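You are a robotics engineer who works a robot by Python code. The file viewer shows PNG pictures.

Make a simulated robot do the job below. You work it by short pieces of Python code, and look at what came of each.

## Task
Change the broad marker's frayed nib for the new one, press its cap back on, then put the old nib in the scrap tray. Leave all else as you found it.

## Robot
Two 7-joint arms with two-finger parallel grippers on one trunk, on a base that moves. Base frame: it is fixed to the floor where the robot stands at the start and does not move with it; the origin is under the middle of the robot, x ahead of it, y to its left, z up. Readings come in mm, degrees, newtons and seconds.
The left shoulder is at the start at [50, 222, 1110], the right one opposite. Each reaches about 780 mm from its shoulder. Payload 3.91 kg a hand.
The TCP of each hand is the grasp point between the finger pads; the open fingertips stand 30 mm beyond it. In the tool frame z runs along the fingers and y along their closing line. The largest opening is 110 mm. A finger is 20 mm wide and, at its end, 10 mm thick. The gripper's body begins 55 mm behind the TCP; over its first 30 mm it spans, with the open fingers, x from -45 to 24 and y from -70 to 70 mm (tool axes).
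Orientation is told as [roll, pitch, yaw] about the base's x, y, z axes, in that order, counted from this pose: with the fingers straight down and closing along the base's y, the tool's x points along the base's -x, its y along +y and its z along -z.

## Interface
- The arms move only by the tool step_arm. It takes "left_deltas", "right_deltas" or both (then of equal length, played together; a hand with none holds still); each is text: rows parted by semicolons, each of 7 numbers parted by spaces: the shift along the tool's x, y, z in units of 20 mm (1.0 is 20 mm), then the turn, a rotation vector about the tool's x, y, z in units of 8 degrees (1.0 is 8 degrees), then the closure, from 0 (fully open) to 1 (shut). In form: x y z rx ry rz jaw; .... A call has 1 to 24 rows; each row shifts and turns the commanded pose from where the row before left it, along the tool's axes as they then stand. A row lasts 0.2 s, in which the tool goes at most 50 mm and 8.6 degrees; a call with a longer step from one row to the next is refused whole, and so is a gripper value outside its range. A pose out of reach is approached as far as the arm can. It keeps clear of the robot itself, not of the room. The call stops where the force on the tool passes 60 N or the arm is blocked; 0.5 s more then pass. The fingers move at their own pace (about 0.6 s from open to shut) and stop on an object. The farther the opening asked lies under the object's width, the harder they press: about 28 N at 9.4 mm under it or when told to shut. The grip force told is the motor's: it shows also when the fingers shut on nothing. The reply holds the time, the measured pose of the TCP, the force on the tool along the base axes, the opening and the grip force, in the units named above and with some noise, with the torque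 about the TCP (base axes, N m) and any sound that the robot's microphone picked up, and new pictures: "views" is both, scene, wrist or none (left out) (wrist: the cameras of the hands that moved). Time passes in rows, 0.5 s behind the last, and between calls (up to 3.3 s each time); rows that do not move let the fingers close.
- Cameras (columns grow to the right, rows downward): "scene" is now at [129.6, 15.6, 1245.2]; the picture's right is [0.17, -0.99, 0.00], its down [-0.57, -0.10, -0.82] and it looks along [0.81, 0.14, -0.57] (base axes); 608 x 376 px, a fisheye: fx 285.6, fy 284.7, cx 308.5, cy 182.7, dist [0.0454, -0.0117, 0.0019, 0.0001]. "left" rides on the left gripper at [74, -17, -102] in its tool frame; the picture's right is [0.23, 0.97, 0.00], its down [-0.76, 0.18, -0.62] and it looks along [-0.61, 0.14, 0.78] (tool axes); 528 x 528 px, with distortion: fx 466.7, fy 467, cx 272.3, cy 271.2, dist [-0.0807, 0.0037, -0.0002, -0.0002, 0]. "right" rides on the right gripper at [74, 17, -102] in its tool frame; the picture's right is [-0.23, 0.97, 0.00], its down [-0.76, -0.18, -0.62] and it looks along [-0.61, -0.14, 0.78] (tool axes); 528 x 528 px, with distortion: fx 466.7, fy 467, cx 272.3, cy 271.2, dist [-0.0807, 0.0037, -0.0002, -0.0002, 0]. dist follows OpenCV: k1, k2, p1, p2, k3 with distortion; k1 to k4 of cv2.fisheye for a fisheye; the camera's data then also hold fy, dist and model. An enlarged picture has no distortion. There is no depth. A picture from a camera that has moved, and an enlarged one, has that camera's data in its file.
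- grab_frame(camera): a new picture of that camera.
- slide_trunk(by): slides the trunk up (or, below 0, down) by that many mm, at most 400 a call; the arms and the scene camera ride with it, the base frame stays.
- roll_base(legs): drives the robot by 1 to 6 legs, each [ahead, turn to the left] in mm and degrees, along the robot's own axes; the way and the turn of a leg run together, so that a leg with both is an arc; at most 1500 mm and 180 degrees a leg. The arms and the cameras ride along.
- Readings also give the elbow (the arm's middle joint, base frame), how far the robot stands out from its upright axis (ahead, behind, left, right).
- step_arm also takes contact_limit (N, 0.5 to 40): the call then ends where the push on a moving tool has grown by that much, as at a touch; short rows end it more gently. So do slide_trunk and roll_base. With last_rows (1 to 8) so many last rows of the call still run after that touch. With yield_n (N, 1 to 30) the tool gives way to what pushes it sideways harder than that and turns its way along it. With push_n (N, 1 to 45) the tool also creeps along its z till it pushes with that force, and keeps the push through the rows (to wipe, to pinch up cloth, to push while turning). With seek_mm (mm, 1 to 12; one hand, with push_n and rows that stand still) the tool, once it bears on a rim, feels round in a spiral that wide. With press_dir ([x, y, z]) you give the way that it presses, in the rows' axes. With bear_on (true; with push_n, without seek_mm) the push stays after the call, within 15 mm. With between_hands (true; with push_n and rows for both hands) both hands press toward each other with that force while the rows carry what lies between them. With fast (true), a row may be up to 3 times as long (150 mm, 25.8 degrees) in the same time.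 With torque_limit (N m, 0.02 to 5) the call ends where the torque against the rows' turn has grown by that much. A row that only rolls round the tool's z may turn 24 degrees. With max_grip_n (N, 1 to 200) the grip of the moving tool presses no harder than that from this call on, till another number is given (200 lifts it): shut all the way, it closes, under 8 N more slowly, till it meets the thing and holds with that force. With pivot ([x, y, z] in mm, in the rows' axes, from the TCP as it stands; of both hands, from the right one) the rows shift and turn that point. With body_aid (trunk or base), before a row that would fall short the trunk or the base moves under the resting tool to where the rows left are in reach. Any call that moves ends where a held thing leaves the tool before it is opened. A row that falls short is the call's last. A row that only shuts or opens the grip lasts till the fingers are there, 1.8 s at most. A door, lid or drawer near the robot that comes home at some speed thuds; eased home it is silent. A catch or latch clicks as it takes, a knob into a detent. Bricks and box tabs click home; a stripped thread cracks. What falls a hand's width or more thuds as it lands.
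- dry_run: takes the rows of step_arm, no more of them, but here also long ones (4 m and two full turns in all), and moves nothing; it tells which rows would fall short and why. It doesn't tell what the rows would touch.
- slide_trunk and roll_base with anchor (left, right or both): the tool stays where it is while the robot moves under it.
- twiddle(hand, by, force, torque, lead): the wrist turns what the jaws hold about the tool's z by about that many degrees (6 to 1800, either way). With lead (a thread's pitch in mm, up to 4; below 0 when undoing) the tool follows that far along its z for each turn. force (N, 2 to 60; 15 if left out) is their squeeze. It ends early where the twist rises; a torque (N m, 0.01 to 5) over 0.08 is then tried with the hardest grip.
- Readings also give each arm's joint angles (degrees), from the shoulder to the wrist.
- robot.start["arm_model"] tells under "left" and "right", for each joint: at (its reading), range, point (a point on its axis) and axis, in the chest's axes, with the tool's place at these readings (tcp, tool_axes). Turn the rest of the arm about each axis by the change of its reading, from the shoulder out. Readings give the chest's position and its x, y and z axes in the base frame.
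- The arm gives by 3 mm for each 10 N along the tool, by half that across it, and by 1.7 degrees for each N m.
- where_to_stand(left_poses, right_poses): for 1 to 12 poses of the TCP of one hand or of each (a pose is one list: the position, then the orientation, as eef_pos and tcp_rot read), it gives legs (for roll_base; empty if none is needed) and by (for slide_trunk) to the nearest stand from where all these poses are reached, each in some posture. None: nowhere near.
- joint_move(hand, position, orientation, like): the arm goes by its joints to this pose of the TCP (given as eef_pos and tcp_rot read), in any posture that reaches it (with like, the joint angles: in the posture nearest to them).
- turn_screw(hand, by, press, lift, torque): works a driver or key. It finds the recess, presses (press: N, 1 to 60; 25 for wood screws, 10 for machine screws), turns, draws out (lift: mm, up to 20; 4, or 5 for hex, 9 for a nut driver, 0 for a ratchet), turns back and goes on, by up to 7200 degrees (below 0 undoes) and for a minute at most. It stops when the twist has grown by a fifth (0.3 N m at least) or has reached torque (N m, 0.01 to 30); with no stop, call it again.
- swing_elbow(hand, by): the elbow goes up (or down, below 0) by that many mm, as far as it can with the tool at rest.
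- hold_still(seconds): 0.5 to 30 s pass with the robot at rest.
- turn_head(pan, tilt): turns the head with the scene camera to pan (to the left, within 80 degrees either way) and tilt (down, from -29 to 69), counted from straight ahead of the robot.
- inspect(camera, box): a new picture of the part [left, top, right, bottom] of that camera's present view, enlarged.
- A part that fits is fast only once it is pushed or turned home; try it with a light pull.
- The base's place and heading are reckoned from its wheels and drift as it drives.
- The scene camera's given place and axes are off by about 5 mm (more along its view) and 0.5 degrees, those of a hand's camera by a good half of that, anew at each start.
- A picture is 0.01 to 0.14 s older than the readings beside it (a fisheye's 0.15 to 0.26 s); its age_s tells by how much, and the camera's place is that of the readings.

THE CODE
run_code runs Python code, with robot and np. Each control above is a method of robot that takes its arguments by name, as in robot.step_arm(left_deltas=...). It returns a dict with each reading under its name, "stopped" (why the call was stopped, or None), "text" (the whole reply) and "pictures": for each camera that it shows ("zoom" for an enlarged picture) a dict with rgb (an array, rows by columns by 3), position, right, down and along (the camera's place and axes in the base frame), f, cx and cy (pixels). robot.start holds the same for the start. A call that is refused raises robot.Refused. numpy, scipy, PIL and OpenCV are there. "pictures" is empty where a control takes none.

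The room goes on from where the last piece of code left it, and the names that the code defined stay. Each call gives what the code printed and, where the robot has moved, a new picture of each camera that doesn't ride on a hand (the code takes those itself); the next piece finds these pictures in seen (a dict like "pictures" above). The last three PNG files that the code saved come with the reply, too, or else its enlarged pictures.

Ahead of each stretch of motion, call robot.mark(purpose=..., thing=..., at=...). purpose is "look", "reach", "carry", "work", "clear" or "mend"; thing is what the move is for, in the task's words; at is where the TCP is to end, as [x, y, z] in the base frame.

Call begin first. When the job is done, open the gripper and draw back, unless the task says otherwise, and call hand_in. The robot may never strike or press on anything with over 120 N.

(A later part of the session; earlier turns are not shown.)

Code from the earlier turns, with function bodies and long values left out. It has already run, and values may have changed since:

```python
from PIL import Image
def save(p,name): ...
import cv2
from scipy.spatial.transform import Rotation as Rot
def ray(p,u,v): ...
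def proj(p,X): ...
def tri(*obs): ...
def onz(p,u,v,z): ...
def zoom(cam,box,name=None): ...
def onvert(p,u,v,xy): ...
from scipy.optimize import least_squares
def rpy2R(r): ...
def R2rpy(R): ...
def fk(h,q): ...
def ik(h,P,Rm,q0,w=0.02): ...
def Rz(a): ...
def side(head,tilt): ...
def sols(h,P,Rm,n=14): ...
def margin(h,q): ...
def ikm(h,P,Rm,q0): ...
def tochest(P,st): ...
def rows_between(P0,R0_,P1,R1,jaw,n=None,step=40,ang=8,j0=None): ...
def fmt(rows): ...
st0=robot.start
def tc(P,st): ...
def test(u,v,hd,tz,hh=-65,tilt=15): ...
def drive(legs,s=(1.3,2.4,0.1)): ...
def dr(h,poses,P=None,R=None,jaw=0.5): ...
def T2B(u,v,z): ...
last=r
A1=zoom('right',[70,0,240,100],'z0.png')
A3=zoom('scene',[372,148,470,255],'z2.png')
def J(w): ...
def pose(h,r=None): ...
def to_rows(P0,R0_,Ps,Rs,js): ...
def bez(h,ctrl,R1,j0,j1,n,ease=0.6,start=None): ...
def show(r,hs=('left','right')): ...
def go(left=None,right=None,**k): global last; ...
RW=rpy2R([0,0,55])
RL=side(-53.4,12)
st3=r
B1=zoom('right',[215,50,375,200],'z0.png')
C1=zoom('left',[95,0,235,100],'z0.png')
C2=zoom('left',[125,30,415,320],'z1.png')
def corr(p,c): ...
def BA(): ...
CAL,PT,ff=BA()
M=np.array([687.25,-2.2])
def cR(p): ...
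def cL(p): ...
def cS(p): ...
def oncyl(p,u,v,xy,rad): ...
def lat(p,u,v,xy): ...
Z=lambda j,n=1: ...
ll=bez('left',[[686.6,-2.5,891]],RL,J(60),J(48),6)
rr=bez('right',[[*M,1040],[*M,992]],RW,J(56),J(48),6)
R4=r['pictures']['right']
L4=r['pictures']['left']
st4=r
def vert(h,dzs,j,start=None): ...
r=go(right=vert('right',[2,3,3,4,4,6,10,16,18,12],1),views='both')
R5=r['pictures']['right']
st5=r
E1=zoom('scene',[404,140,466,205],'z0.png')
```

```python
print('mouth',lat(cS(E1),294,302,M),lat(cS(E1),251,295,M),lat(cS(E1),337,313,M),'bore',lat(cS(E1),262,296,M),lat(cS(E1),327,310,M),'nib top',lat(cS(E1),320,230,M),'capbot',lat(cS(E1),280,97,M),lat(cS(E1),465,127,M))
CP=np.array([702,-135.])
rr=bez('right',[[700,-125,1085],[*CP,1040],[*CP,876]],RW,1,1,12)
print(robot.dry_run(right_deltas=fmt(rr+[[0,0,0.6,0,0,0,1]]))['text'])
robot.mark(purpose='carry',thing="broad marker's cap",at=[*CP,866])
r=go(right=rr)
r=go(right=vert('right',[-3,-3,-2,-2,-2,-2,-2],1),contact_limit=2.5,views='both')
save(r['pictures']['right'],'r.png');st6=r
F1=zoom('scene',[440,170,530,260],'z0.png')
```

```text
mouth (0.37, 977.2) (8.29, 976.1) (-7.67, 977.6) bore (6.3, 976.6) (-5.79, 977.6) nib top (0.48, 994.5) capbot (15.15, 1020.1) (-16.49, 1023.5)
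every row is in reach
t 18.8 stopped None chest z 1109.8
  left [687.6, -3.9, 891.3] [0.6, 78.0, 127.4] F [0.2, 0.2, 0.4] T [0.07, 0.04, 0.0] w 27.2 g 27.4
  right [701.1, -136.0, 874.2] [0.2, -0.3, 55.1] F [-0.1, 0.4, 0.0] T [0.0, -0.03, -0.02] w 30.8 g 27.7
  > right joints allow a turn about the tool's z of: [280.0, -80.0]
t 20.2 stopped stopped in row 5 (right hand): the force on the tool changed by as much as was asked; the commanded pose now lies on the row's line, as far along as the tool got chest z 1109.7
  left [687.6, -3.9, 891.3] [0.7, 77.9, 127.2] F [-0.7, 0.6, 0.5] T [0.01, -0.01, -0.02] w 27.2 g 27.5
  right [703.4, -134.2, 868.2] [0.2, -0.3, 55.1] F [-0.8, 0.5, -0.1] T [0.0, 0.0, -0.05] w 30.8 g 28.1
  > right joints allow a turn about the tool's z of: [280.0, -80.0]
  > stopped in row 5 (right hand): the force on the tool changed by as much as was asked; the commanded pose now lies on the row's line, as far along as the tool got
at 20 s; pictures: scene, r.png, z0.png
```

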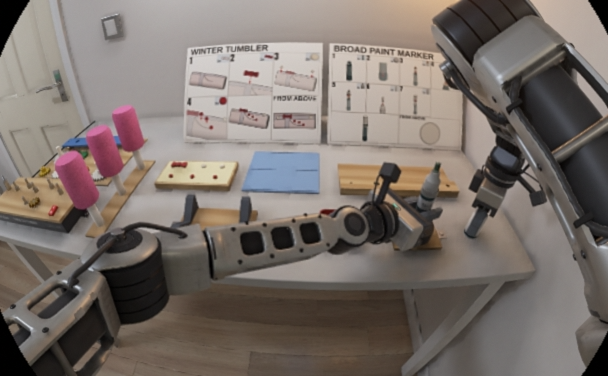

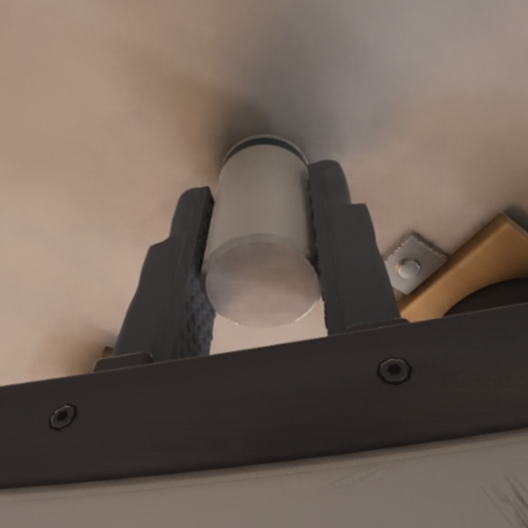

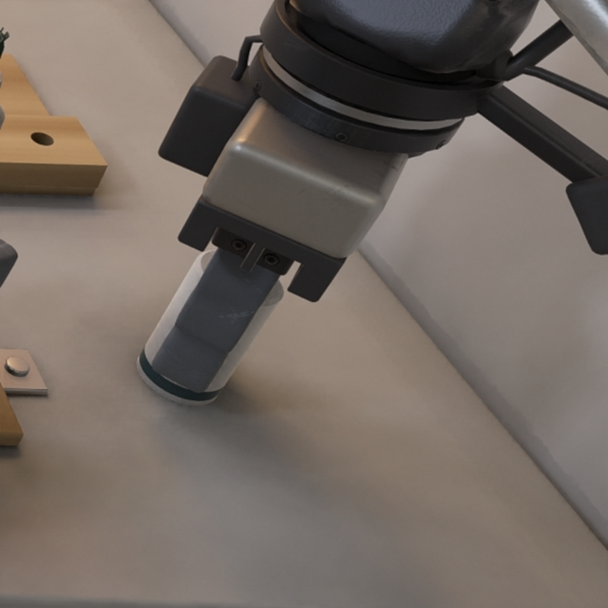

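```python
print(last['right_joint angles'],last['right_elbow'])
robot.mark(purpose='clear',thing="broad marker's cap",at=[703.4,-134.2,867])
r=go(right=vert('right',[-0.8],1)+Z(J(50),2),views='wrist'); st7=r; CAPSET_R=zoom('right',[170,110,360,340],'z0.png')
P,_=pose('right')
robot.mark(purpose='reach',thing='frayed nib',at=[*M,1028])
rr=bez('right',[[P[0],P[1],990],[P[0],P[1],1080],[*M,1085],[*M,1028]],RW,J(50),J(50),14)
for i,row in enumerate(rr): row[6]=J(50) if i<5 else J(max(30,50-5*(i-4)))
r=go(right=rr,views='both'); st8=r; save(r['pictures']['right'],'r.png')
G1=zoom('right',[185,90,345,250],'z1.png')
G2=zoom('scene',[410,135,470,195],'z2.png')
```

```text
[113.6, -4.0, 129.6, 92.8, -116.8, -54.7, -106.2] [537.7, 37.5, 1216.5]
t 21.0 stopped None chest z 1109.8
  left [687.6, -3.9, 891.3] [0.7, 77.9, 127.2] F [-0.8, -0.7, -0.4] T [0.06, 0.02, 0.01] w 27.2 g 28.2
  right [703.7, -134.5, 867.1] [0.2, -0.3, 55.1] F [-0.7, 0.6, 0.0] T [0.02, 0.03, -0.02] w 49.7 g 0.0
  > left_mean force: [-0.46, 0.16, 0.45]
  > right_mean force: [0.15, -0.28, 0.05]
  > right joints allow a turn about the tool's z of: [280.0, -80.0]
t 24.3 stopped stopped in row 13 (right hand): the arm was blocked (upper arm on the robot's body); the commanded pose is now the measured one chest z 1109.7
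  left [687.6, -4.0, 891.3] [0.7, 78.0, 127.2] F [0.2, -0.4, 0.8] T [-0.01, -0.01, -0.04] w 27.2 g 27.7
  right [688.2, -25.5, 1056.5] [-0.2, 0.0, 55.0] F [-0.6, -0.2, 0.3] T [0.0, -0.01, -0.02] w 30.3 g 0.0
  > right joints allow a turn about the tool's z of: [0.0, -100.0]
  > the right upper arm leant on something, up to 23 N
  > stops so far: 1
  > stopped in row 13 (right hand): the arm was blocked (upper arm on the robot's body); the commanded pose is now the measured one
at 24 s; pictures: scene, r.png, z1.png, z2.png
```

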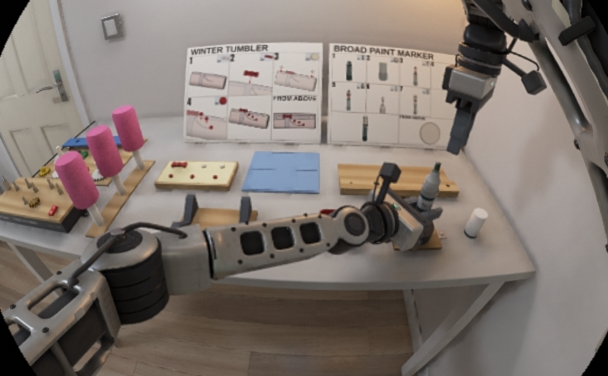

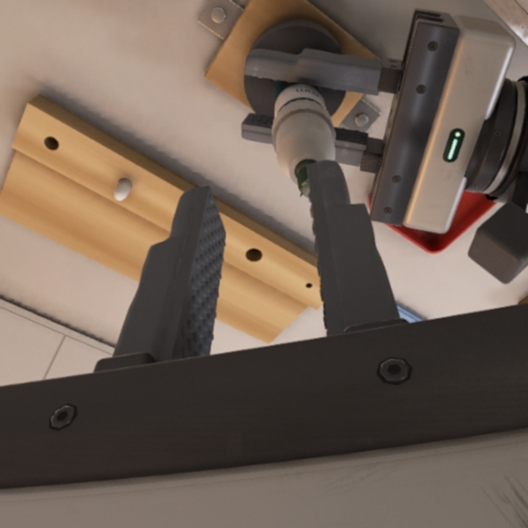

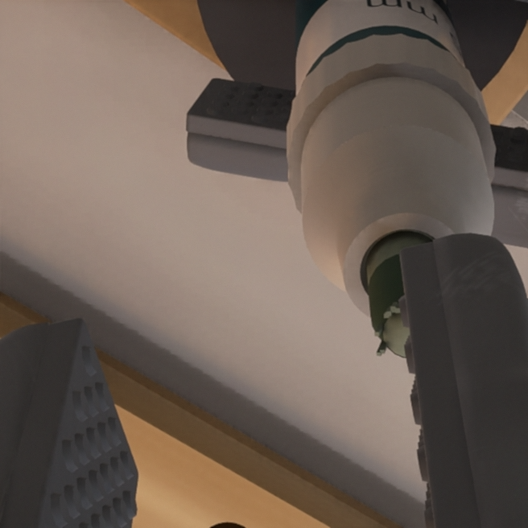

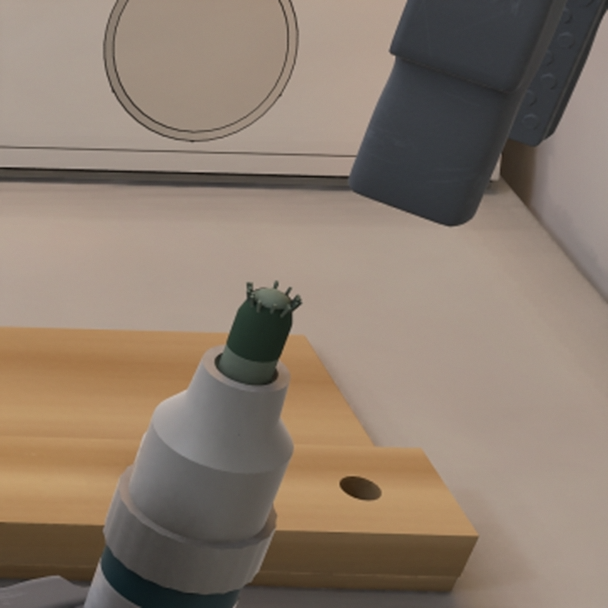

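```python
for n,s_ in dict(start=st0,st3=st3,st4=st4,st5=st5,st6=st6,st8=st8).items():
    q=np.array(s_['right_joint angles']); print(n,q,'elbow chest',fk('right',q)[2][3].round(0),s_['head pan, tilt'])
print(st8['text'])
P,R=pose('right')
print(dr('right',[([*M,1030],RW),([*M,1009],RW),([*M,1050],RW)],P,R,J(30)))
```

```text
start [ 145.7  -23.5  136.5   60.8 -140.1 -102.2  -21.4] elbow chest [ 219. -116.  222.] [9.9, 35.0]
st3 [ 142.6  -19.5  137.8   89.8 -141.   -74.5  -75.5] elbow chest [ 235. -136.  217.] [-11.8, 38.0]
st4 [ 136.2  -20.   141.4   97.  -135.3  -62.1  -79.2] elbow chest [ 258. -132.  194.] [-11.8, 38.0]
st5 [ 142.5  -20.7  137.8   91.4 -140.4  -73.7  -75.9] elbow chest [ 234. -130.  216.] [-11.8, 38.0]
st6 [ 113.6   -4.   129.6   92.8 -116.8  -54.7 -106.2] elbow chest [ 328. -217.  108.] [-11.8, 38.0]
st8 [ 136.7  -22.3  129.1   92.9 -133.1  -75.3  -84. ] elbow chest [ 252. -124.  196.] [-11.8, 38.0]
t: 24.3
left_eef_pos: [687.6, -4.0, 891.3]
left_tcp_rot: [0.7, 78.0, 127.2]
left_force: [0.2, -0.4, 0.8]
left_wrist_torque: [-0.01, -0.01, -0.04]
left_width: 27.2
left_finger_force: 27.7
left_joint angles: [68.5, -13.1, -98.4, 59.2, 132.5, 2.3, 121.4]
left_elbow: [400.8, 365.4, 1003.6]
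right_eef_pos: [688.2, -25.5, 1056.5]
right_tcp_rot: [-0.2, 0.0, 55.0]
right_force: [-0.6, -0.2, 0.3]
right_wrist_torque: [0.0, -0.01, -0.02]
right_width: 30.3
right_finger_force: 0.0
right_joint angles: [136.7, -22.3, 129.1, 92.9, -133.1, -75.3, -84.0]
right_elbow: [434.8, 99.4, 1305.0]
right joints allow a turn about the tool's z of: [0.0, -100.0]
the right upper arm leant on something, up to 23 N
trunk travel left (down, up): [-352.0, 131.0]
robot x, y, heading: [152.9, 124.2, 20.5]
stands out: [498.0, 293.0, 293.0, 389.0]
chest position: [154.4, 126.7, 1109.7]
chest axes: [[0.9363, 0.3511, 0.0], [-0.3511, 0.9363, 0.0], [0.0, 0.0, 1.0]]
head pan, tilt: [-11.8, 38.0]
stops so far: 1
stopped in row 13 (right hand): the arm was blocked (upper arm on the robot's body); the commanded pose is now the measured one
every row is in reach
at 24 s; pictures: scene
```

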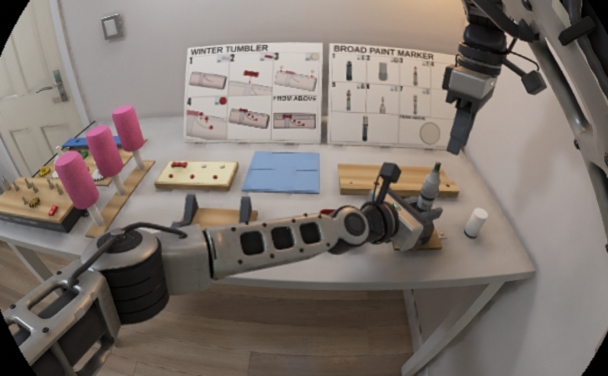

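```python
robot.mark(purpose='mend',thing='frayed nib',at=[688.2,-25.5,1056.5])
last=robot.turn_head(pan=8,tilt=36); show(last); print(last['head pan, tilt'])
rr=bez('right',[[*M,1056],[*M,1027]],RW,J(30),J(30),5)
t=robot.dry_run(right_deltas=fmt(rr+[[0,0,1,0,0,0,J(30)]]))['text']; print(t)
if t.startswith('every'):
    robot.mark(purpose='reach',thing='frayed nib',at=[*M,1027])
    r=go(right=rr,views='both'); st9=r; save(r['pictures']['right'],'r.png'); print(r['right_joint angles'])
    G1=zoom('right',[185,90,345,250],'z1.png')
    S9=r['pictures']['scene']; c=proj(cS(S9),[*M,990]); print(c)
    G2=zoom('scene',[c[0]-30,c[1]-30,c[0]+30,c[1]+30],'z2.png')
```

```text
t 25.6 stopped None chest z 1109.7
  left [687.6, -4.0, 891.3] [0.5, 78.0, 127.4] F [-0.1, 0.7, 1.1] T [0.04, 0.01, 0.02] w 27.2 g 28.0
  right [688.1, -25.4, 1056.4] [-0.1, 0.0, 55.1] F [0.0, 0.6, -0.2] T [0.01, 0.02, -0.02] w 30.3 g 0.1
  > the right upper arm leant on something, up to 9 N
  > stops so far: 1
[7.9, 35.9]
every row is in reach
t 26.3 stopped stopped in row 2 (right hand): the arm was blocked (upper arm on the robot's body); the commanded pose is now the measured one chest z 1109.7
  left [687.6, -4.0, 891.3] [0.5, 78.0, 127.4] F [-0.3, 0.1, 0.0] T [-0.03, -0.01, -0.03] w 27.2 g 27.9
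  right [687.4, -22.9, 1055.0] [0.0, -0.1, 54.9] F [-0.9, 0.2, -0.3] T [-0.04, 0.02, 0.02] w 30.3 g 0.0
  > right joints allow a turn about the tool's z of: [0.0, -100.0]
  > the right upper arm leant on something, up to 48 N
  > hardest press of base, trunk or arm so far: 44 N
  > stops so far: 2
  > stopped in row 2 (right hand): the arm was blocked (upper arm on the robot's body); the commanded pose is now the measured one
[136.7, -22.4, 129.3, 93.0, -132.9, -75.3, -83.8]
[534.95 214.72]
at 26 s; hardest press of base, trunk or arm so far: 44 N; pictures: scene, r.png, z1.png, z2.png
```

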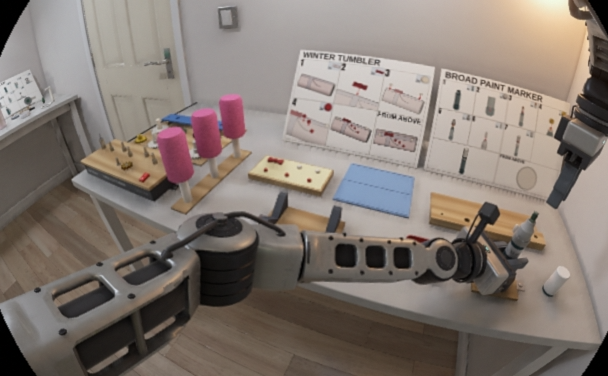

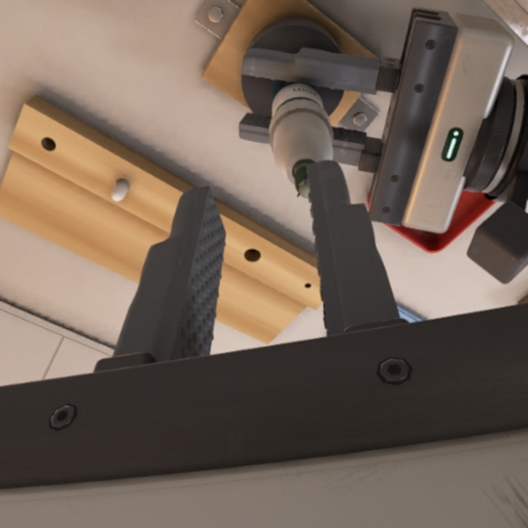

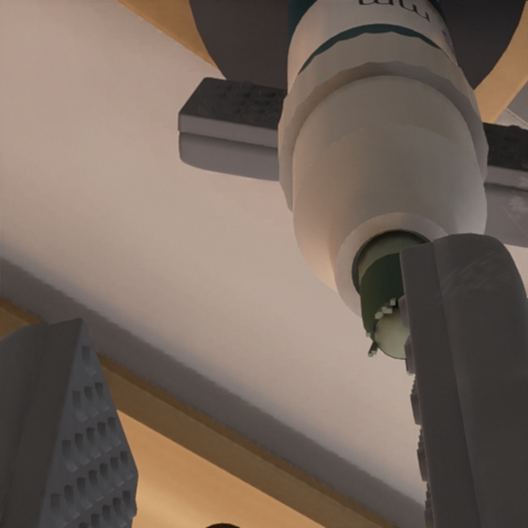

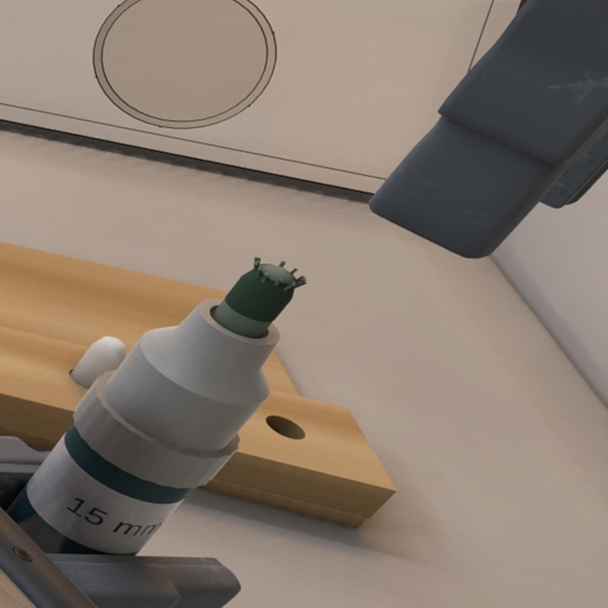

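```python
def chest(r=None):
    r=r or last; return np.array(r['chest position'],float),np.array(r['chest axes'],float).T
def ik3(h,P,Rm,j3,q0,ch=None):
    c,A=ch or chest(); Pc=A.T@(np.array(P,float)-c); Rc=A.T@Rm
    def f(q):
        p,R,_=fk(h,q); return np.r_[p-Pc,200*Rot.from_matrix(R@Rc.T).as_rotvec(),q[2]-j3]
    s=least_squares(f,np.array(q0,float)); return s.x,np.linalg.norm(s.fun)
qn=np.array(last['right_joint angles'])
for P in (last['right_eef_pos'],[*M,1070],[*M,1040],[*M,1009],[*M,988]):
    print(np.round(P),[ (j3,round(ik3('right',P,RW,j3,qn)[0][1],1),round(fk('right',ik3('right',P,RW,j3,qn)[0])[2][3][2])) for j3 in (129.3,135,140,145)])
def jac(h,q):
    p,R,_=fk(h,q); Jm=np.zeros((6,7))
    for i in range(7):
        d=q.copy(); d[i]+=1e-3; p2,R2_,_=fk(h,d); Jm[:,i]=np.r_[p2-p,200*Rot.from_matrix(R2_@R.T).as_rotvec()]/1e-3
    return p,R,Jm
def simpath(h,q,Ps,Rm):
    c,A=chest(); q=np.array(q,float)
    for P in Ps:
        for k in range(3):
            p,R,Jm=jac(h,q); q=q+np.linalg.pinv(Jm)@np.r_[A.T@(P-c)-p,200*Rot.from_matrix(A.T@Rm@R.T).as_rotvec()]
    return q
for a,b in [(st3,st4),(st4,st5),(st5,st6),(st7,st8)]:
    print(simpath('right',a['right_joint angles'],np.linspace(a['right_eef_pos'],b['right_eef_pos'],20),RW).round(1),b['right_joint angles'])
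print(st7['right_joint angles'])
```

```text
[ 687.  -23. 1055.] [(129.3, np.float64(-22.5), 196), (135, np.float64(-19.5), 210), (140, np.float64(-16.4), 222), (145, np.float64(-12.9), 233)]
[ 687.   -2. 1070.] [(129.3, np.float64(-24.8), 195), (135, np.float64(-21.9), 209), (140, np.float64(-19.0), 221), (145, np.float64(-15.7), 232)]
[ 687.   -2. 1040.] [(129.3, np.float64(-25.7), 183), (135, np.float64(-22.8), 198), (140, np.float64(-19.8), 211), (145, np.float64(-16.4), 222)]
[ 687.   -2. 1009.] [(129.3, np.float64(-26.4), 169), (135, np.float64(-23.4), 185), (140, np.float64(-20.4), 198), (145, np.float64(-16.9), 211)]
[687.  -2. 988.] [(129.3, np.float64(-26.8), 158), (135, np.float64(-23.8), 175), (140, np.float64(-20.7), 189), (145, np.float64(-17.2), 202)]
[ 136.4  -19.3  141.9   97.3 -135.7  -61.4  -79.3] [136.2, -20.0, 141.4, 97.0, -135.3, -62.1, -79.2]
[ 142.6  -20.5  137.7   91.3 -140.2  -73.8  -76.1] [142.5, -20.7, 137.8, 91.4, -140.4, -73.7, -75.9]
[ 121.7    3.9  140.9   92.8 -133.9  -45.   -96.6] [113.6, -4.0, 129.6, 92.8, -116.8, -54.7, -106.2]
[ 132.7  -24.8  123.    92.8 -128.2  -78.9  -87.2] [136.7, -22.3, 129.1, 92.9, -133.1, -75.3, -84.0]
[113.5, -3.9, 129.7, 92.8, -116.7, -54.6, -106.3]
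at 26 s; hardest press of base, trunk or arm so far: 44 N; pictures: none, as the robot has not moved
```

```python
robot.mark(purpose='mend',thing='frayed nib',at=list(map(float,last['right_eef_pos'])))
last=robot.swing_elbow(hand='right',by=36); show(last); print(last['right_joint angles'])
P,_=pose('right')
print(simpath('right',last['right_joint angles'],np.linspace(P,[*M,1009],20),RW).round(1))
```

```text
t 27.2 stopped None chest z 1110.0
  left [687.5, -4.1, 891.3] [0.4, 77.8, 127.2] F [0.6, -0.5, 0.5] T [0.02, 0.01, 0.01] w 27.2 g 28.0
  right [687.7, -23.2, 1055.3] [0.0, -0.1, 54.9] F [0.3, -0.5, -0.1] T [0.03, 0.03, 0.03] w 30.3 g 0.2
  > the right upper arm leant on something, up to 31 N
  > hardest press of base, trunk or arm so far: 44 N
  > stops so far: 2
[144.8, -14.3, 142.8, 93.0, -146.5, -67.8, -74.6]
[ 140.8  -16.   146.3   95.9 -143.   -61.2  -74. ]
at 27 s; hardest press of base, trunk or arm so far: 44 N; pictures: scene
```

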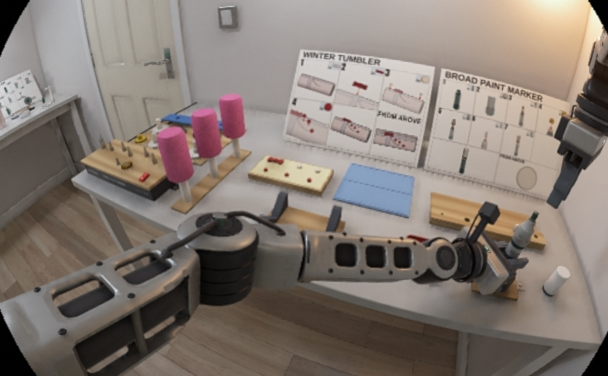

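```python
def sz(X,half=30,name='z2.png'):
    c=proj(cS(S9),X); return zoom('scene',[c[0]-half,c[1]-half,min(608,c[0]+half),c[1]+half],name)
robot.mark(purpose='reach',thing='frayed nib',at=[*M,1027])
rr=bez('right',[[*M,1056],[*M,1027]],RW,J(30),J(30),6)
r=go(right=rr,views='both'); st9=r; save(r['pictures']['right'],'r.png'); print(r['right_joint angles'])
G1=zoom('right',[185,90,345,250],'z1.png')
G2=sz([*M,990])
```

```text
t 28.7 stopped None chest z 1108.3
  left [687.6, -4.0, 891.3] [0.6, 78.0, 127.4] F [0.4, -1.0, -0.5] T [0.04, 0.01, -0.01] w 27.2 g 28.1
  right [687.0, -3.6, 1027.3] [0.0, -0.1, 54.9] F [0.3, -0.1, -0.2] T [-0.02, 0.01, 0.03] w 30.3 g 0.0
  > right joints allow a turn about the tool's z of: [30.0, -100.0]
  > hardest press of base, trunk or arm so far: 44 N
  > stops so far: 2
[140.9, -18.4, 142.3, 94.6, -140.5, -65.9, -75.8]
at 29 s; hardest press of base, trunk or arm so far: 44 N; pictures: scene, r.png, z1.png, z2.png
```

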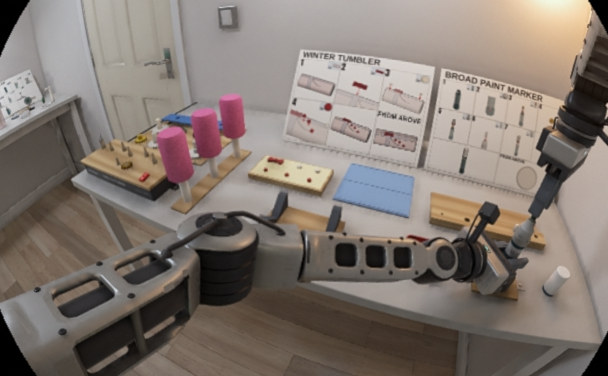

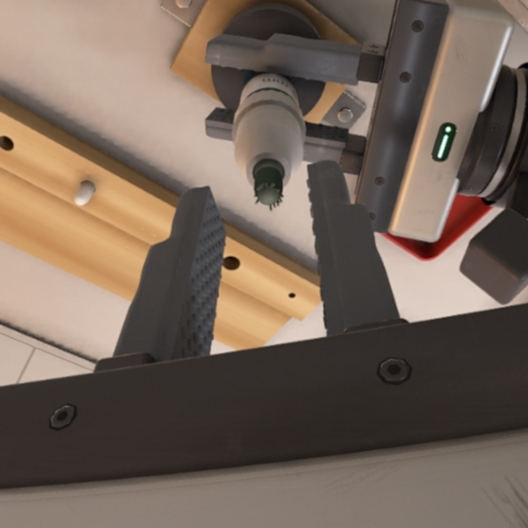

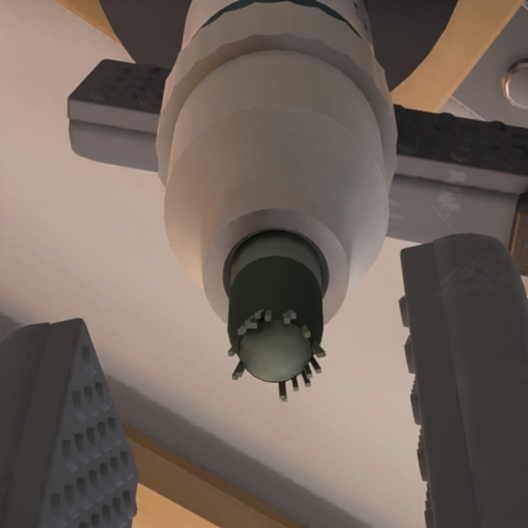

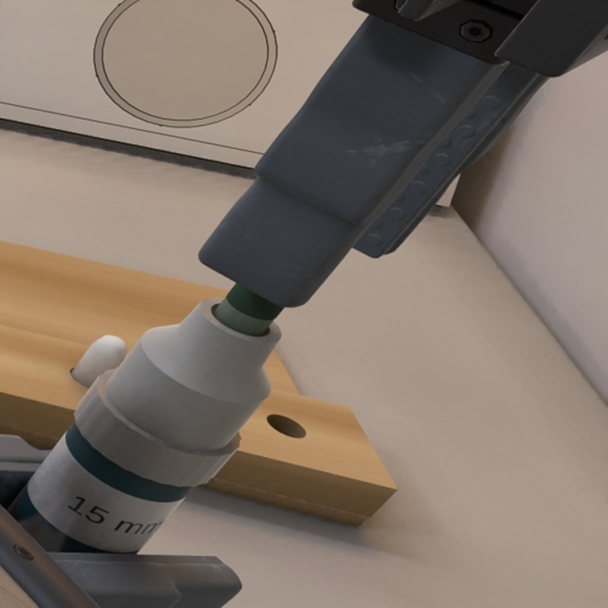

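```python
def circ(p,uvs,z):
    X=np.array([ (lambda o,d:o+d*(z-o[2])/d[2])(*ray(p,*uv)) for uv in uvs])[:,:2]
    s=least_squares(lambda a:np.linalg.norm(X-a[:2],axis=1)-a[2],np.r_[X.mean(0),5]); return s.x,np.abs(s.fun).max()
def overlay(p,circles,name,scale=2):
    im=cv2.resize(np.ascontiguousarray(p['rgb']).astype(np.uint8),None,fx=scale,fy=scale,interpolation=cv2.INTER_CUBIC)
    a=np.linspace(0,2*np.pi,36,endpoint=False)
    for X,rad in circles:
        for u,v in proj(p,np.array(X)+rad*np.c_[np.cos(a),np.sin(a),0*a]): cv2.circle(im,(int(round((u+.5)*scale)),int(round((v+.5)*scale))),1,(255,0,0),-1)
    Image.fromarray(im).save(name)
for z in (976,977,978): print(z,circ(cR(G1),[(223,275),(329,274),(276,229),(240,241),(313,242),(228,295),(324,293)],z),circ(cR(G1),[(202,275),(350,275),(276,208),(225,228),(328,228),(226,324),(326,322)],z))
print(tri((cR(G1),276,275),(cS(E1),294,302)),tri((cR(G1),276,275),(cS(G2),240,320)))
overlay(cR(G1),[([*M,977],8),([*M,977],5.7),([*M,941],16.3)],'o.png')
```

```text
976 (array([688.38,  -1.22,   5.91]), np.float64(0.09534591358670852)) (array([688.36,  -1.25,   8.25]), np.float64(0.14452022243070317))
977 (array([688.  ,  -1.56,   5.87]), np.float64(0.09473374212448782)) (array([687.97,  -1.58,   8.2 ]), np.float64(0.14359232990123516))
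978 (array([687.61,  -1.89,   5.83]), np.float64(0.0941215748634372)) (array([687.59,  -1.91,   8.15]), np.float64(0.1426644372935808))
(array([687.7,  -1.9, 977.2]), [0.1, 0.1]) (array([687.3,  -2.2, 977.4]), [0.5, 0.5])
at 29 s; hardest press of base, trunk or arm so far: 44 N; pictures: o.png
```

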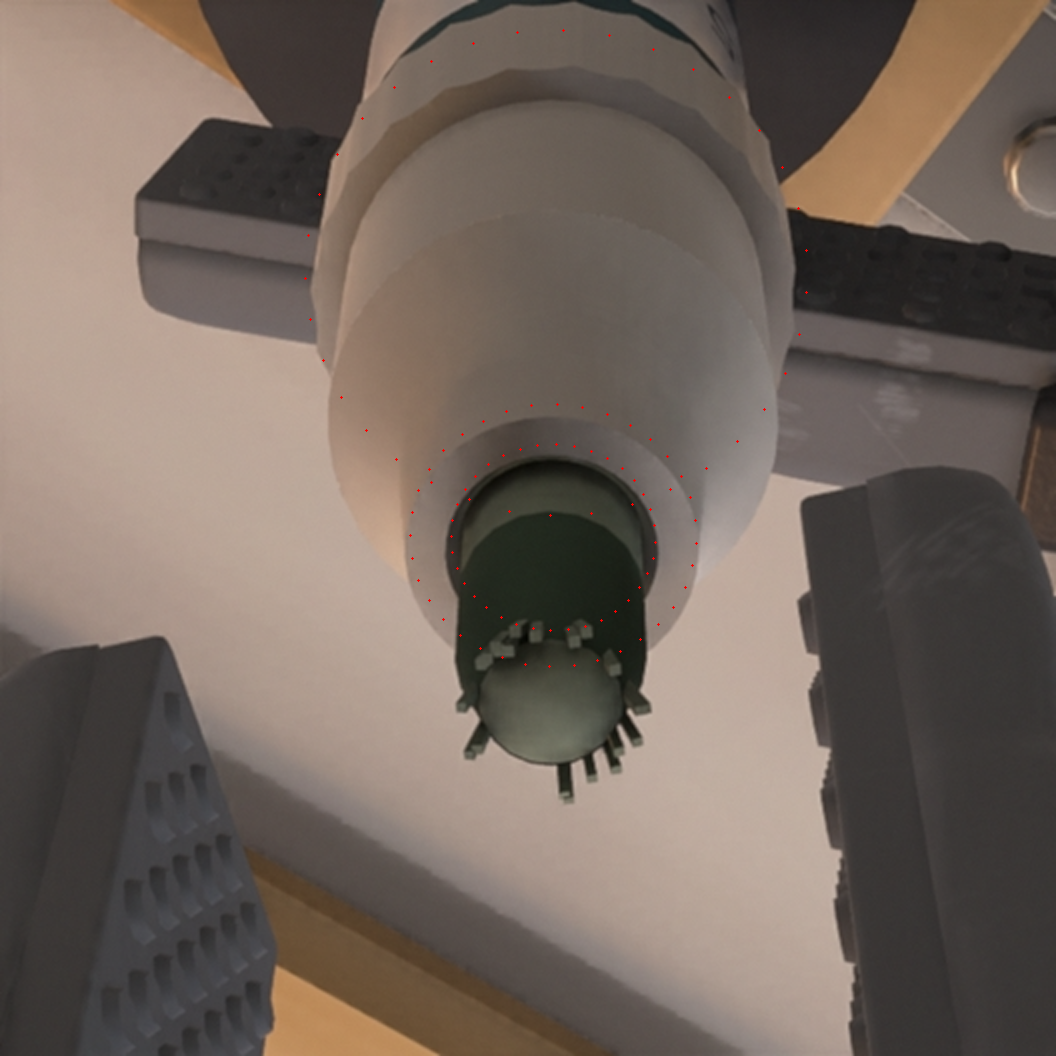

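```python
M=np.array([687.7,-1.9]); ZM=977.2
robot.mark(purpose='reach',thing='frayed nib',at=[*M,1010.5])
rr=bez('right',[[*M,1020],[*M,1010.5]],RW,J(30),J(20),4)
r=go(right=rr+Z(1,2),max_grip_n=20,views='both'); st10=r; print(r['right_joint angles'])
H1=zoom('right',[205,115,325,235],'z1.png')
H2=sz([*M,990])
```

```text
t 30.8 stopped None chest z 1108.3
  left [687.7, -4.1, 891.4] [0.6, 77.9, 127.4] F [0.3, -0.2, 0.8] T [0.01, 0.0, -0.04] w 27.2 g 28.1
  right [687.6, -0.8, 1010.7] [0.1, -0.1, 54.9] F [0.0, 0.1, 0.5] T [-0.01, 0.0, 0.03] w 8.8 g 18.7
  > left_mean force: [0.66, -0.29, 0.22]
  > right_mean force: [-0.23, 0.09, -0.05]
  > right joints allow a turn about the tool's z of: [30.0, -90.0]
  > hardest press of base, trunk or arm so far: 44 N
  > stops so far: 2
[139.1, -18.4, 143.0, 95.5, -139.1, -63.6, -76.4]
at 31 s; hardest press of base, trunk or arm so far: 44 N; pictures: scene, z1.png, z2.png
```

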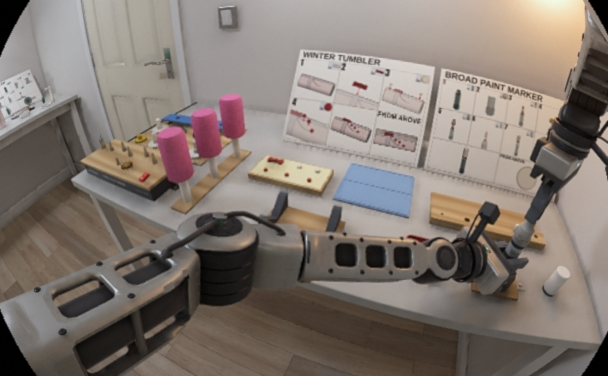

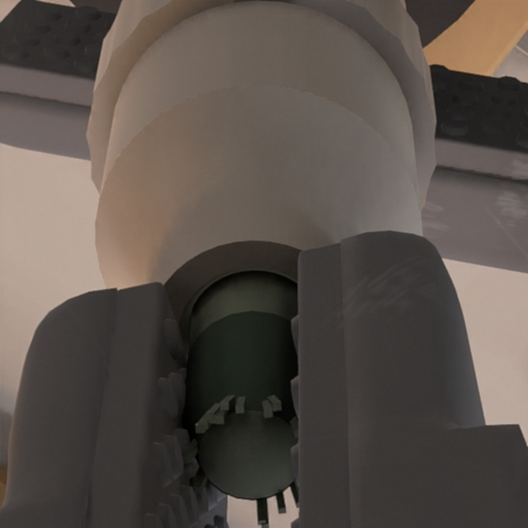

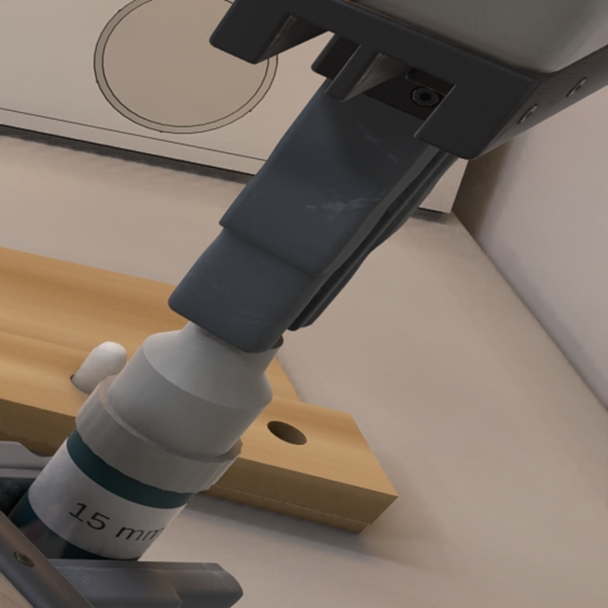

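```python
robot.mark(purpose='work',thing='frayed nib',at=[*M,1050])
r=go(right=vert('right',[2,3,3,4,5,7,9,7],1),views='both'); st11=r; print(r['right_joint angles'])
I1=zoom('right',[205,105,325,225],'z1.png')
I2=sz([*M,990])
```

```text
t 32.8 stopped None chest z 1108.8
  left [687.5, -4.0, 891.3] [0.6, 78.0, 127.4] F [-0.3, 0.8, 0.4] T [0.03, -0.01, 0.0] w 27.2 g 27.8
  right [688.4, -3.0, 1050.6] [0.0, -0.1, 54.9] F [0.4, -0.6, 0.4] T [-0.04, 0.01, 0.01] w 8.8 g 19.0
  > right joints allow a turn about the tool's z of: [30.0, -100.0]
  > heard: pop
  > hardest press of base, trunk or arm so far: 44 N
  > stops so far: 2
[142.5, -18.7, 141.3, 92.5, -141.8, -69.6, -74.7]
at 33 s; hardest press of base, trunk or arm so far: 44 N; pictures: scene, z1.png, z2.png
```

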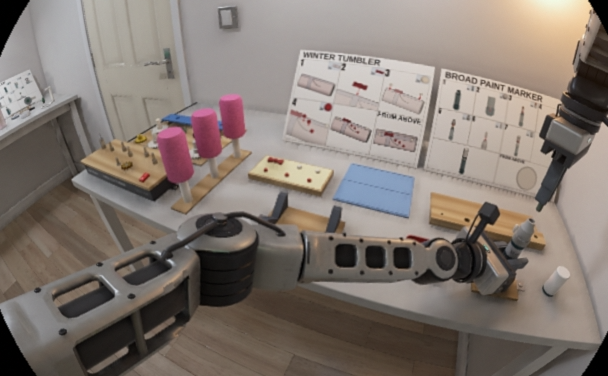

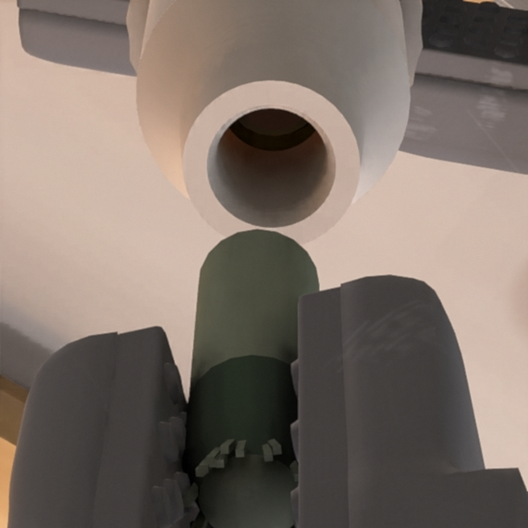

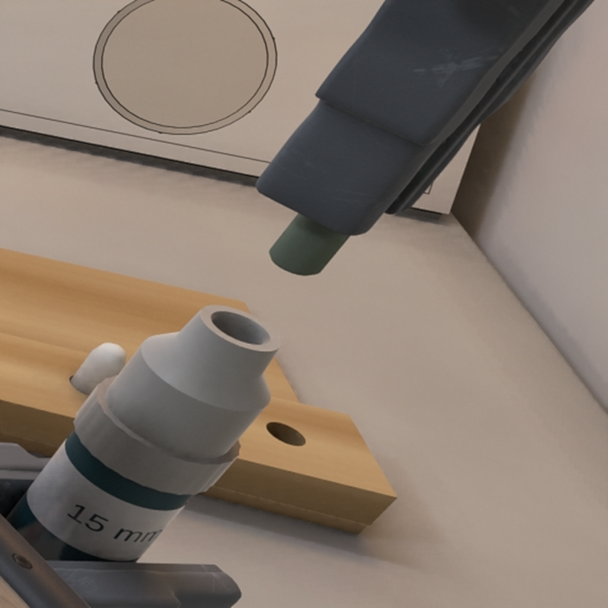

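```python
def circ2(views,rad=None,x0=None):
    def f(a):
        res=[]
        for p,uvs in views:
            for uv in uvs:
                o,d=ray(p,*uv); X=o+d*(a[2]-o[2])/d[2]; res.append(np.linalg.norm(X[:2]-a[:2])-(rad or a[3]))
        return np.array(res+[1e-3*(a[3]-5)])
    s=least_squares(f,np.r_[x0,rad or 5]); return s.x,round(np.abs(s.fun).max(),2)
def intool(X,s_=None):
    P,R=pose('right',s_); return R.T@(np.array(X)[:3]-P)
nb=circ2([(cR(I1),[(199,283),(207,255),(228,237),(259,229),(288,236),(310,256),(319,283)]),(cS(I2),[(270,254),(275,265),(290,273),(305,275),(319,270)])],None,[688,-4,1000]); print(nb,intool(nb[0]))
mo=circ2([(cR(I1),[(207,166),(271,105),(335,166),(271,226),(226,122),(316,122),(226,209),(316,209)]),(cS(I2),[(211,316),(225,311),(250,319),(267,338),(254,345),(228,337)])],None,[688,-2,977]); print(mo)
print('expected from grasp',intool([*M,980],st10))
HO=PT['hole']; NH=PT['nh']
NB=intool(nb[0])
Pt=HO+[0,0,7]-RW@NB; print(Pt)
rr=bez('right',[[780,-65,1065],[*Pt[:2],1000],Pt],RW,1,1,13)
print(robot.dry_run(right_deltas=fmt(rr+[[0,0,1.2,0,0,0,1]]))['text'])
for j3 in (110,129,143): print(ik3('right',Pt,RW,j3,[100,5,129,45,-125,-70,-80])[0], ik3('right',NH+[0,0,70],RW,j3,[100,5,129,45,-125,-70,-80])[0])
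```

```text
(array([687.75,  -2.34, 999.5 ,   4.65]), np.float64(1.06)) [-0.08  0.91 51.1 ]
(array([687.09,  -1.8 , 977.38,   5.98]), np.float64(0.91))
expected from grasp [ 0.9  -0.77 30.7 ]
[ 842.21 -105.48  897.17]
every row is in reach
[  94.71    6.75  110.     39.16 -109.08  -80.92  -78.  ] [  96.81   -2.3   110.     45.3  -108.9   -81.09  -74.76]
[ 100.79   10.16  129.     39.15 -129.66  -74.71  -74.42] [ 103.53    1.51  129.     45.3  -128.59  -74.11  -70.84]
[ 104.43   13.86  143.     39.15 -145.56  -71.13  -70.33] [ 107.57    5.7   143.     45.3  -144.18  -69.96  -66.27]
at 33 s; hardest press of base, trunk or arm so far: 44 N; pictures: scene
```

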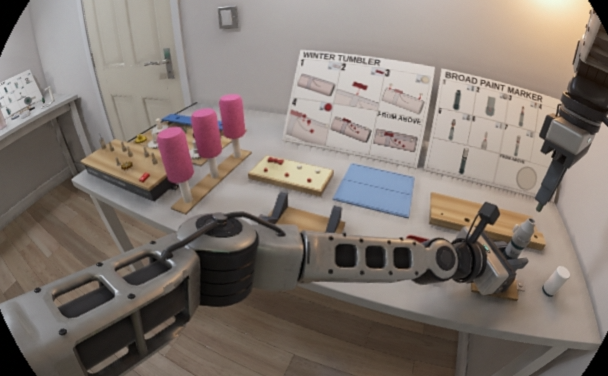

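```python
for z in (996,998,1000,1002):
    c,e=circ(cR(I1),[(199,283),(207,255),(228,237),(259,229),(288,236),(310,256),(319,283)],z); print(z,c,round(e,2),intool([c[0],c[1],z]))
print('mouth',circ(cR(I1),[(207,166),(271,105),(335,166),(271,226),(226,122),(316,122),(226,209),(316,209)],ZM))
c,e=circ(cR(H1),[(188,320),(205,290),(230,274),(252,270),(275,273),(297,283)],ZM); print(c,intool([c[0],c[1],ZM],st10))
Pt=HO+[0,0,8]-RW@np.array([0.7,0.2,51]); 
rr=bez('right',[[780,-65,1065],[*Pt[:2],1000],Pt],RW,1,1,13)
robot.mark(purpose='carry',thing='frayed nib',at=list(map(float,Pt)))
r=go(right=rr+Z(1,1),views='both'); st12=r; print(r['right_joint angles'])
K1=zoom('right',[205,100,325,220],'z1.png')
K2=zoom('left',[60,0,220,130],'z0.png')
K3=sz(HO+[0,0,10])
```

```text
996 [690.02  -0.3    5.18] 0.04 [-3.04  0.23 54.61]
998 [689.25  -0.94   5.11] 0.04 [-2.09  0.49 52.6 ]
1000 [688.48  -1.57   5.05] 0.04 [-1.13  0.75 50.6 ]
1002 [687.72  -2.21   4.99] 0.04 [-0.17  1.01 48.6 ]
mouth (array([687.47,  -1.36,   5.92]), np.float64(0.04158230137191676))
[687.61  -1.51   5.21] [ 0.63 -0.48 33.5 ]
t 35.9 stopped None chest z 1110.0
  left [687.6, -4.0, 891.3] [0.4, 77.9, 127.2] F [0.3, -1.2, 1.1] T [0.0, -0.01, -0.02] w 27.2 g 27.7
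  right [841.0, -102.2, 896.5] [0.1, -0.1, 54.9] F [0.2, 0.1, -0.4] T [-0.02, 0.0, 0.0] w 8.8 g 19.5
  > right joints allow a turn about the tool's z of: [250.0, -100.0]
  > hardest press of base, trunk or arm so far: 44 N
  > stops so far: 2
[99.4, 8.5, 124.1, 40.0, -123.9, -75.9, -75.6]
at 36 s; hardest press of base, trunk or arm so far: 44 N; pictures: scene, z1.png, z0.png, z2.png
```

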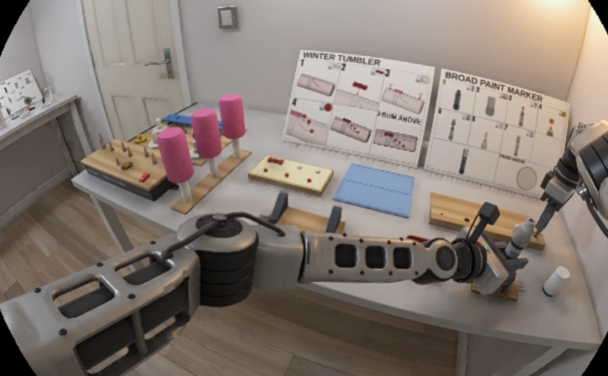

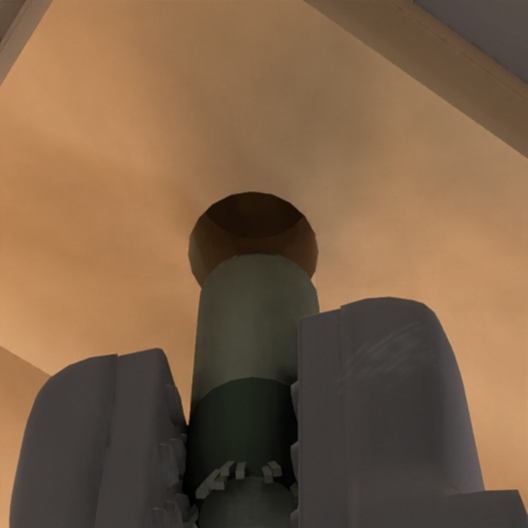

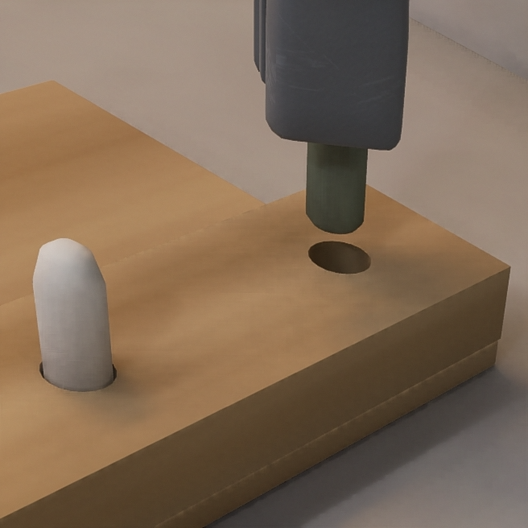

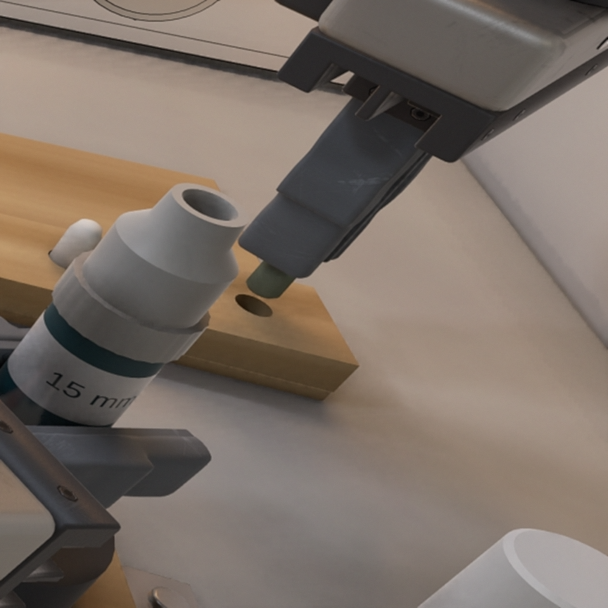

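```python
def vplane(p,u,v):
    o,d=ray(p,u,v); n=np.array([-d[1],d[0]])/np.linalg.norm(d[:2]); return n,n@o[:2]
def xy2(*obs):
    A,b=zip(*[vplane(*o) for o in obs]); return np.linalg.lstsq(np.array(A),np.array(b),rcond=None)[0]
nxy=xy2((cR(K1),259,308),(cL(K2),336,218)); hxy=xy2((cR(K1),253.5,252),(cL(K2),339,257.5))
print(nxy,hxy,hxy-nxy)
print(tri((cR(K1),259,308),(cL(K2),336,218)),tri((cR(K1),253.5,252),(cL(K2),339,257.5)))
print('nib in tool',intool(tri((cR(K1),259,308),(cL(K2),336,218))[0]))
print('hole bottom',oncyl(cR(K1),254,237,hxy,5.6), onvert(cR(K1),254,237,hxy+5.6*ray(cR(K1),254,237)[1][:2]/np.linalg.norm(ray(cR(K1),254,237)[1][:2])))
print('new nib',[lat(cL(K2),*uv,NH[:2]) for uv in [(33,283),(106,283),(43,372),(113,372),(64,238)]])
```

```text
[ 841.52 -102.19] [ 841.34 -103.12] [-0.18 -0.93]
(array([ 841.6, -102.1,  846.6]), [0.2, 0.2]) (array([ 841.3, -103.2,  838.9]), [0.2, 0.2])
nib in tool [-0.34 -0.52 49.9 ]
hole bottom [ 837.  -106.7  847.3] [845.7 -99.6 823.1]
new nib [(5.88, 853.0), (-4.26, 853.5), (6.08, 838.2), (-4.14, 838.5), (0.94, 860.1)]
at 36 s; hardest press of base, trunk or arm so far: 44 N; pictures: none, as the robot has not moved
```

```python
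def rel(h,ds,j):
    P,R=pose(h); return [[*(R.T@np.array(d,float)/20),0,0,0,j] for d in ds]
robot.mark(purpose='carry',thing='frayed nib',at=[840.8,-103.1,874])
r=go(right=rel('right',[[-0.2,-0.9,-3]]+[[0,0,-3]]*5+[[0,0,-2]]*3,1),contact_limit=3,views='both'); st13=r
K1=zoom('right',[205,100,325,220],'z1.png')
K2=zoom('left',[60,0,220,130],'z0.png')
```

```text
t 38.4 stopped stopped in row 9 (right hand): the force on the tool changed by as much as was asked; the commanded pose now lies on the row's line, as far along as the tool got chest z 1110.0
  left [687.5, -4.0, 891.3] [0.6, 78.0, 127.3] F [-0.5, 0.1, 0.9] T [0.0, 0.0, -0.07] w 27.2 g 27.7
  right [840.4, -105.4, 874.7] [0.1, -0.1, 54.9] F [-0.5, 0.2, 0.3] T [0.02, -0.04, 0.03] w 8.8 g 19.3
  > right joints allow a turn about the tool's z of: [250.0, -100.0]
  > hardest press of base, trunk or arm so far: 44 N
  > stops so far: 2
  > stopped in row 9 (right hand): the force on the tool changed by as much as was asked; the commanded pose now lies on the row's line, as far along as the tool got
at 38 s; hardest press of base, trunk or arm so far: 44 N; pictures: scene, z1.png, z0.png
```

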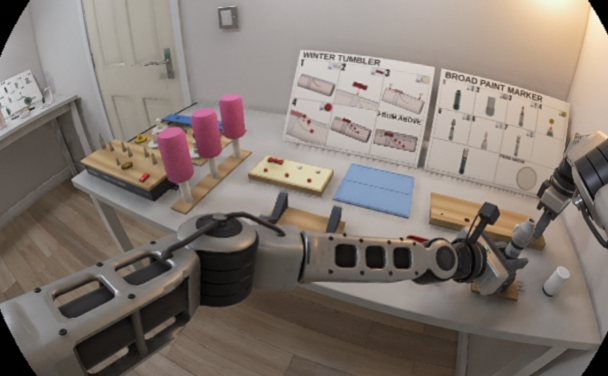

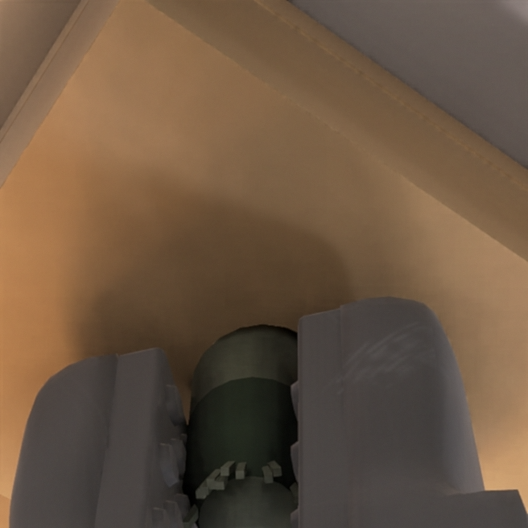

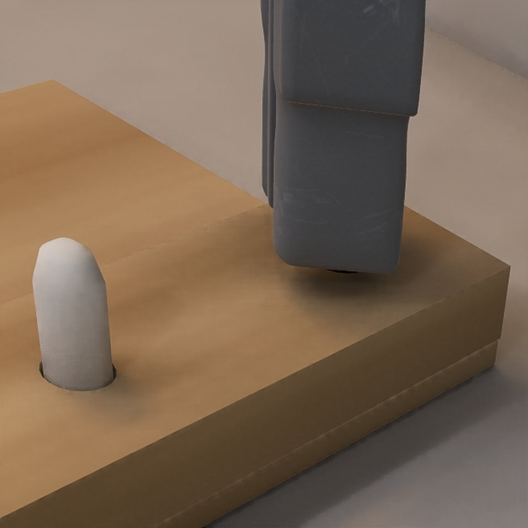

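```python
for n in ('st3','st4','st5','st6','st7','st8','st9','st10','st11','st12','st13'):
    s_=globals()[n]; p=s_['pictures']['right']; P,R=pose('right',s_)
    print(n,P,R.T@(p['position']-P),R.T@p['along']*100, (p['position']-R@[74,17,-102]).round(1))
```

```text
st3 [ 690.8   -3.7 1074.6] [  74.57   17.5  -103.67] [-60.8  -14.25  78.12] [ 690.1   -3.9 1076.3]
st4 [685.8  -3.9 989.8] [  71.57   18.5  -106.02] [-60.7  -14.04  78.23] [686.   -1.  993.8]
st5 [ 686.    -2.3 1070.2] [  73.67   17.88 -102.65] [-60.69 -14.14  78.21] [ 685.5   -1.5 1070.8]
st6 [ 703.4 -134.2  868.2] [  74.88   16.88 -102.54] [-60.73 -14.19  78.17] [ 703.  -135.   868.7]
st7 [ 703.7 -134.5  867.1] [  74.27   18.28 -102.73] [-60.83 -13.98  78.14] [ 702.5 -134.   867.8]
st8 [ 688.2  -25.5 1056.5] [  72.15   17.6  -104.96] [-60.75 -13.85  78.22] [ 688.8  -23.6 1059.5]
st9 [ 687.    -3.6 1027.3] [  72.42   16.69 -103.63] [-60.6  -14.23  78.26] [ 688.2   -2.5 1028.9]
st10 [ 687.6   -0.8 1010.7] [  72.42   16.87 -102.7 ] [-60.74 -14.19  78.16] [ 688.6    0.4 1011.4]
st11 [ 688.4   -3.  1050.6] [  72.07   18.28 -104.33] [-60.62 -14.07  78.28] [ 688.5   -0.7 1052.9]
st12 [ 841.  -102.2  896.5] [  72.7    16.92 -104.  ] [-60.82 -14.1   78.12] [ 841.8 -101.2  898.5]
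st13 [ 840.4 -105.4  874.7] [  72.1    17.46 -103.9 ] [-60.63 -14.07  78.26] [ 841.1 -103.6  876.6]
at 38 s; hardest press of base, trunk or arm so far: 44 N; pictures: none, as the robot has not moved
```

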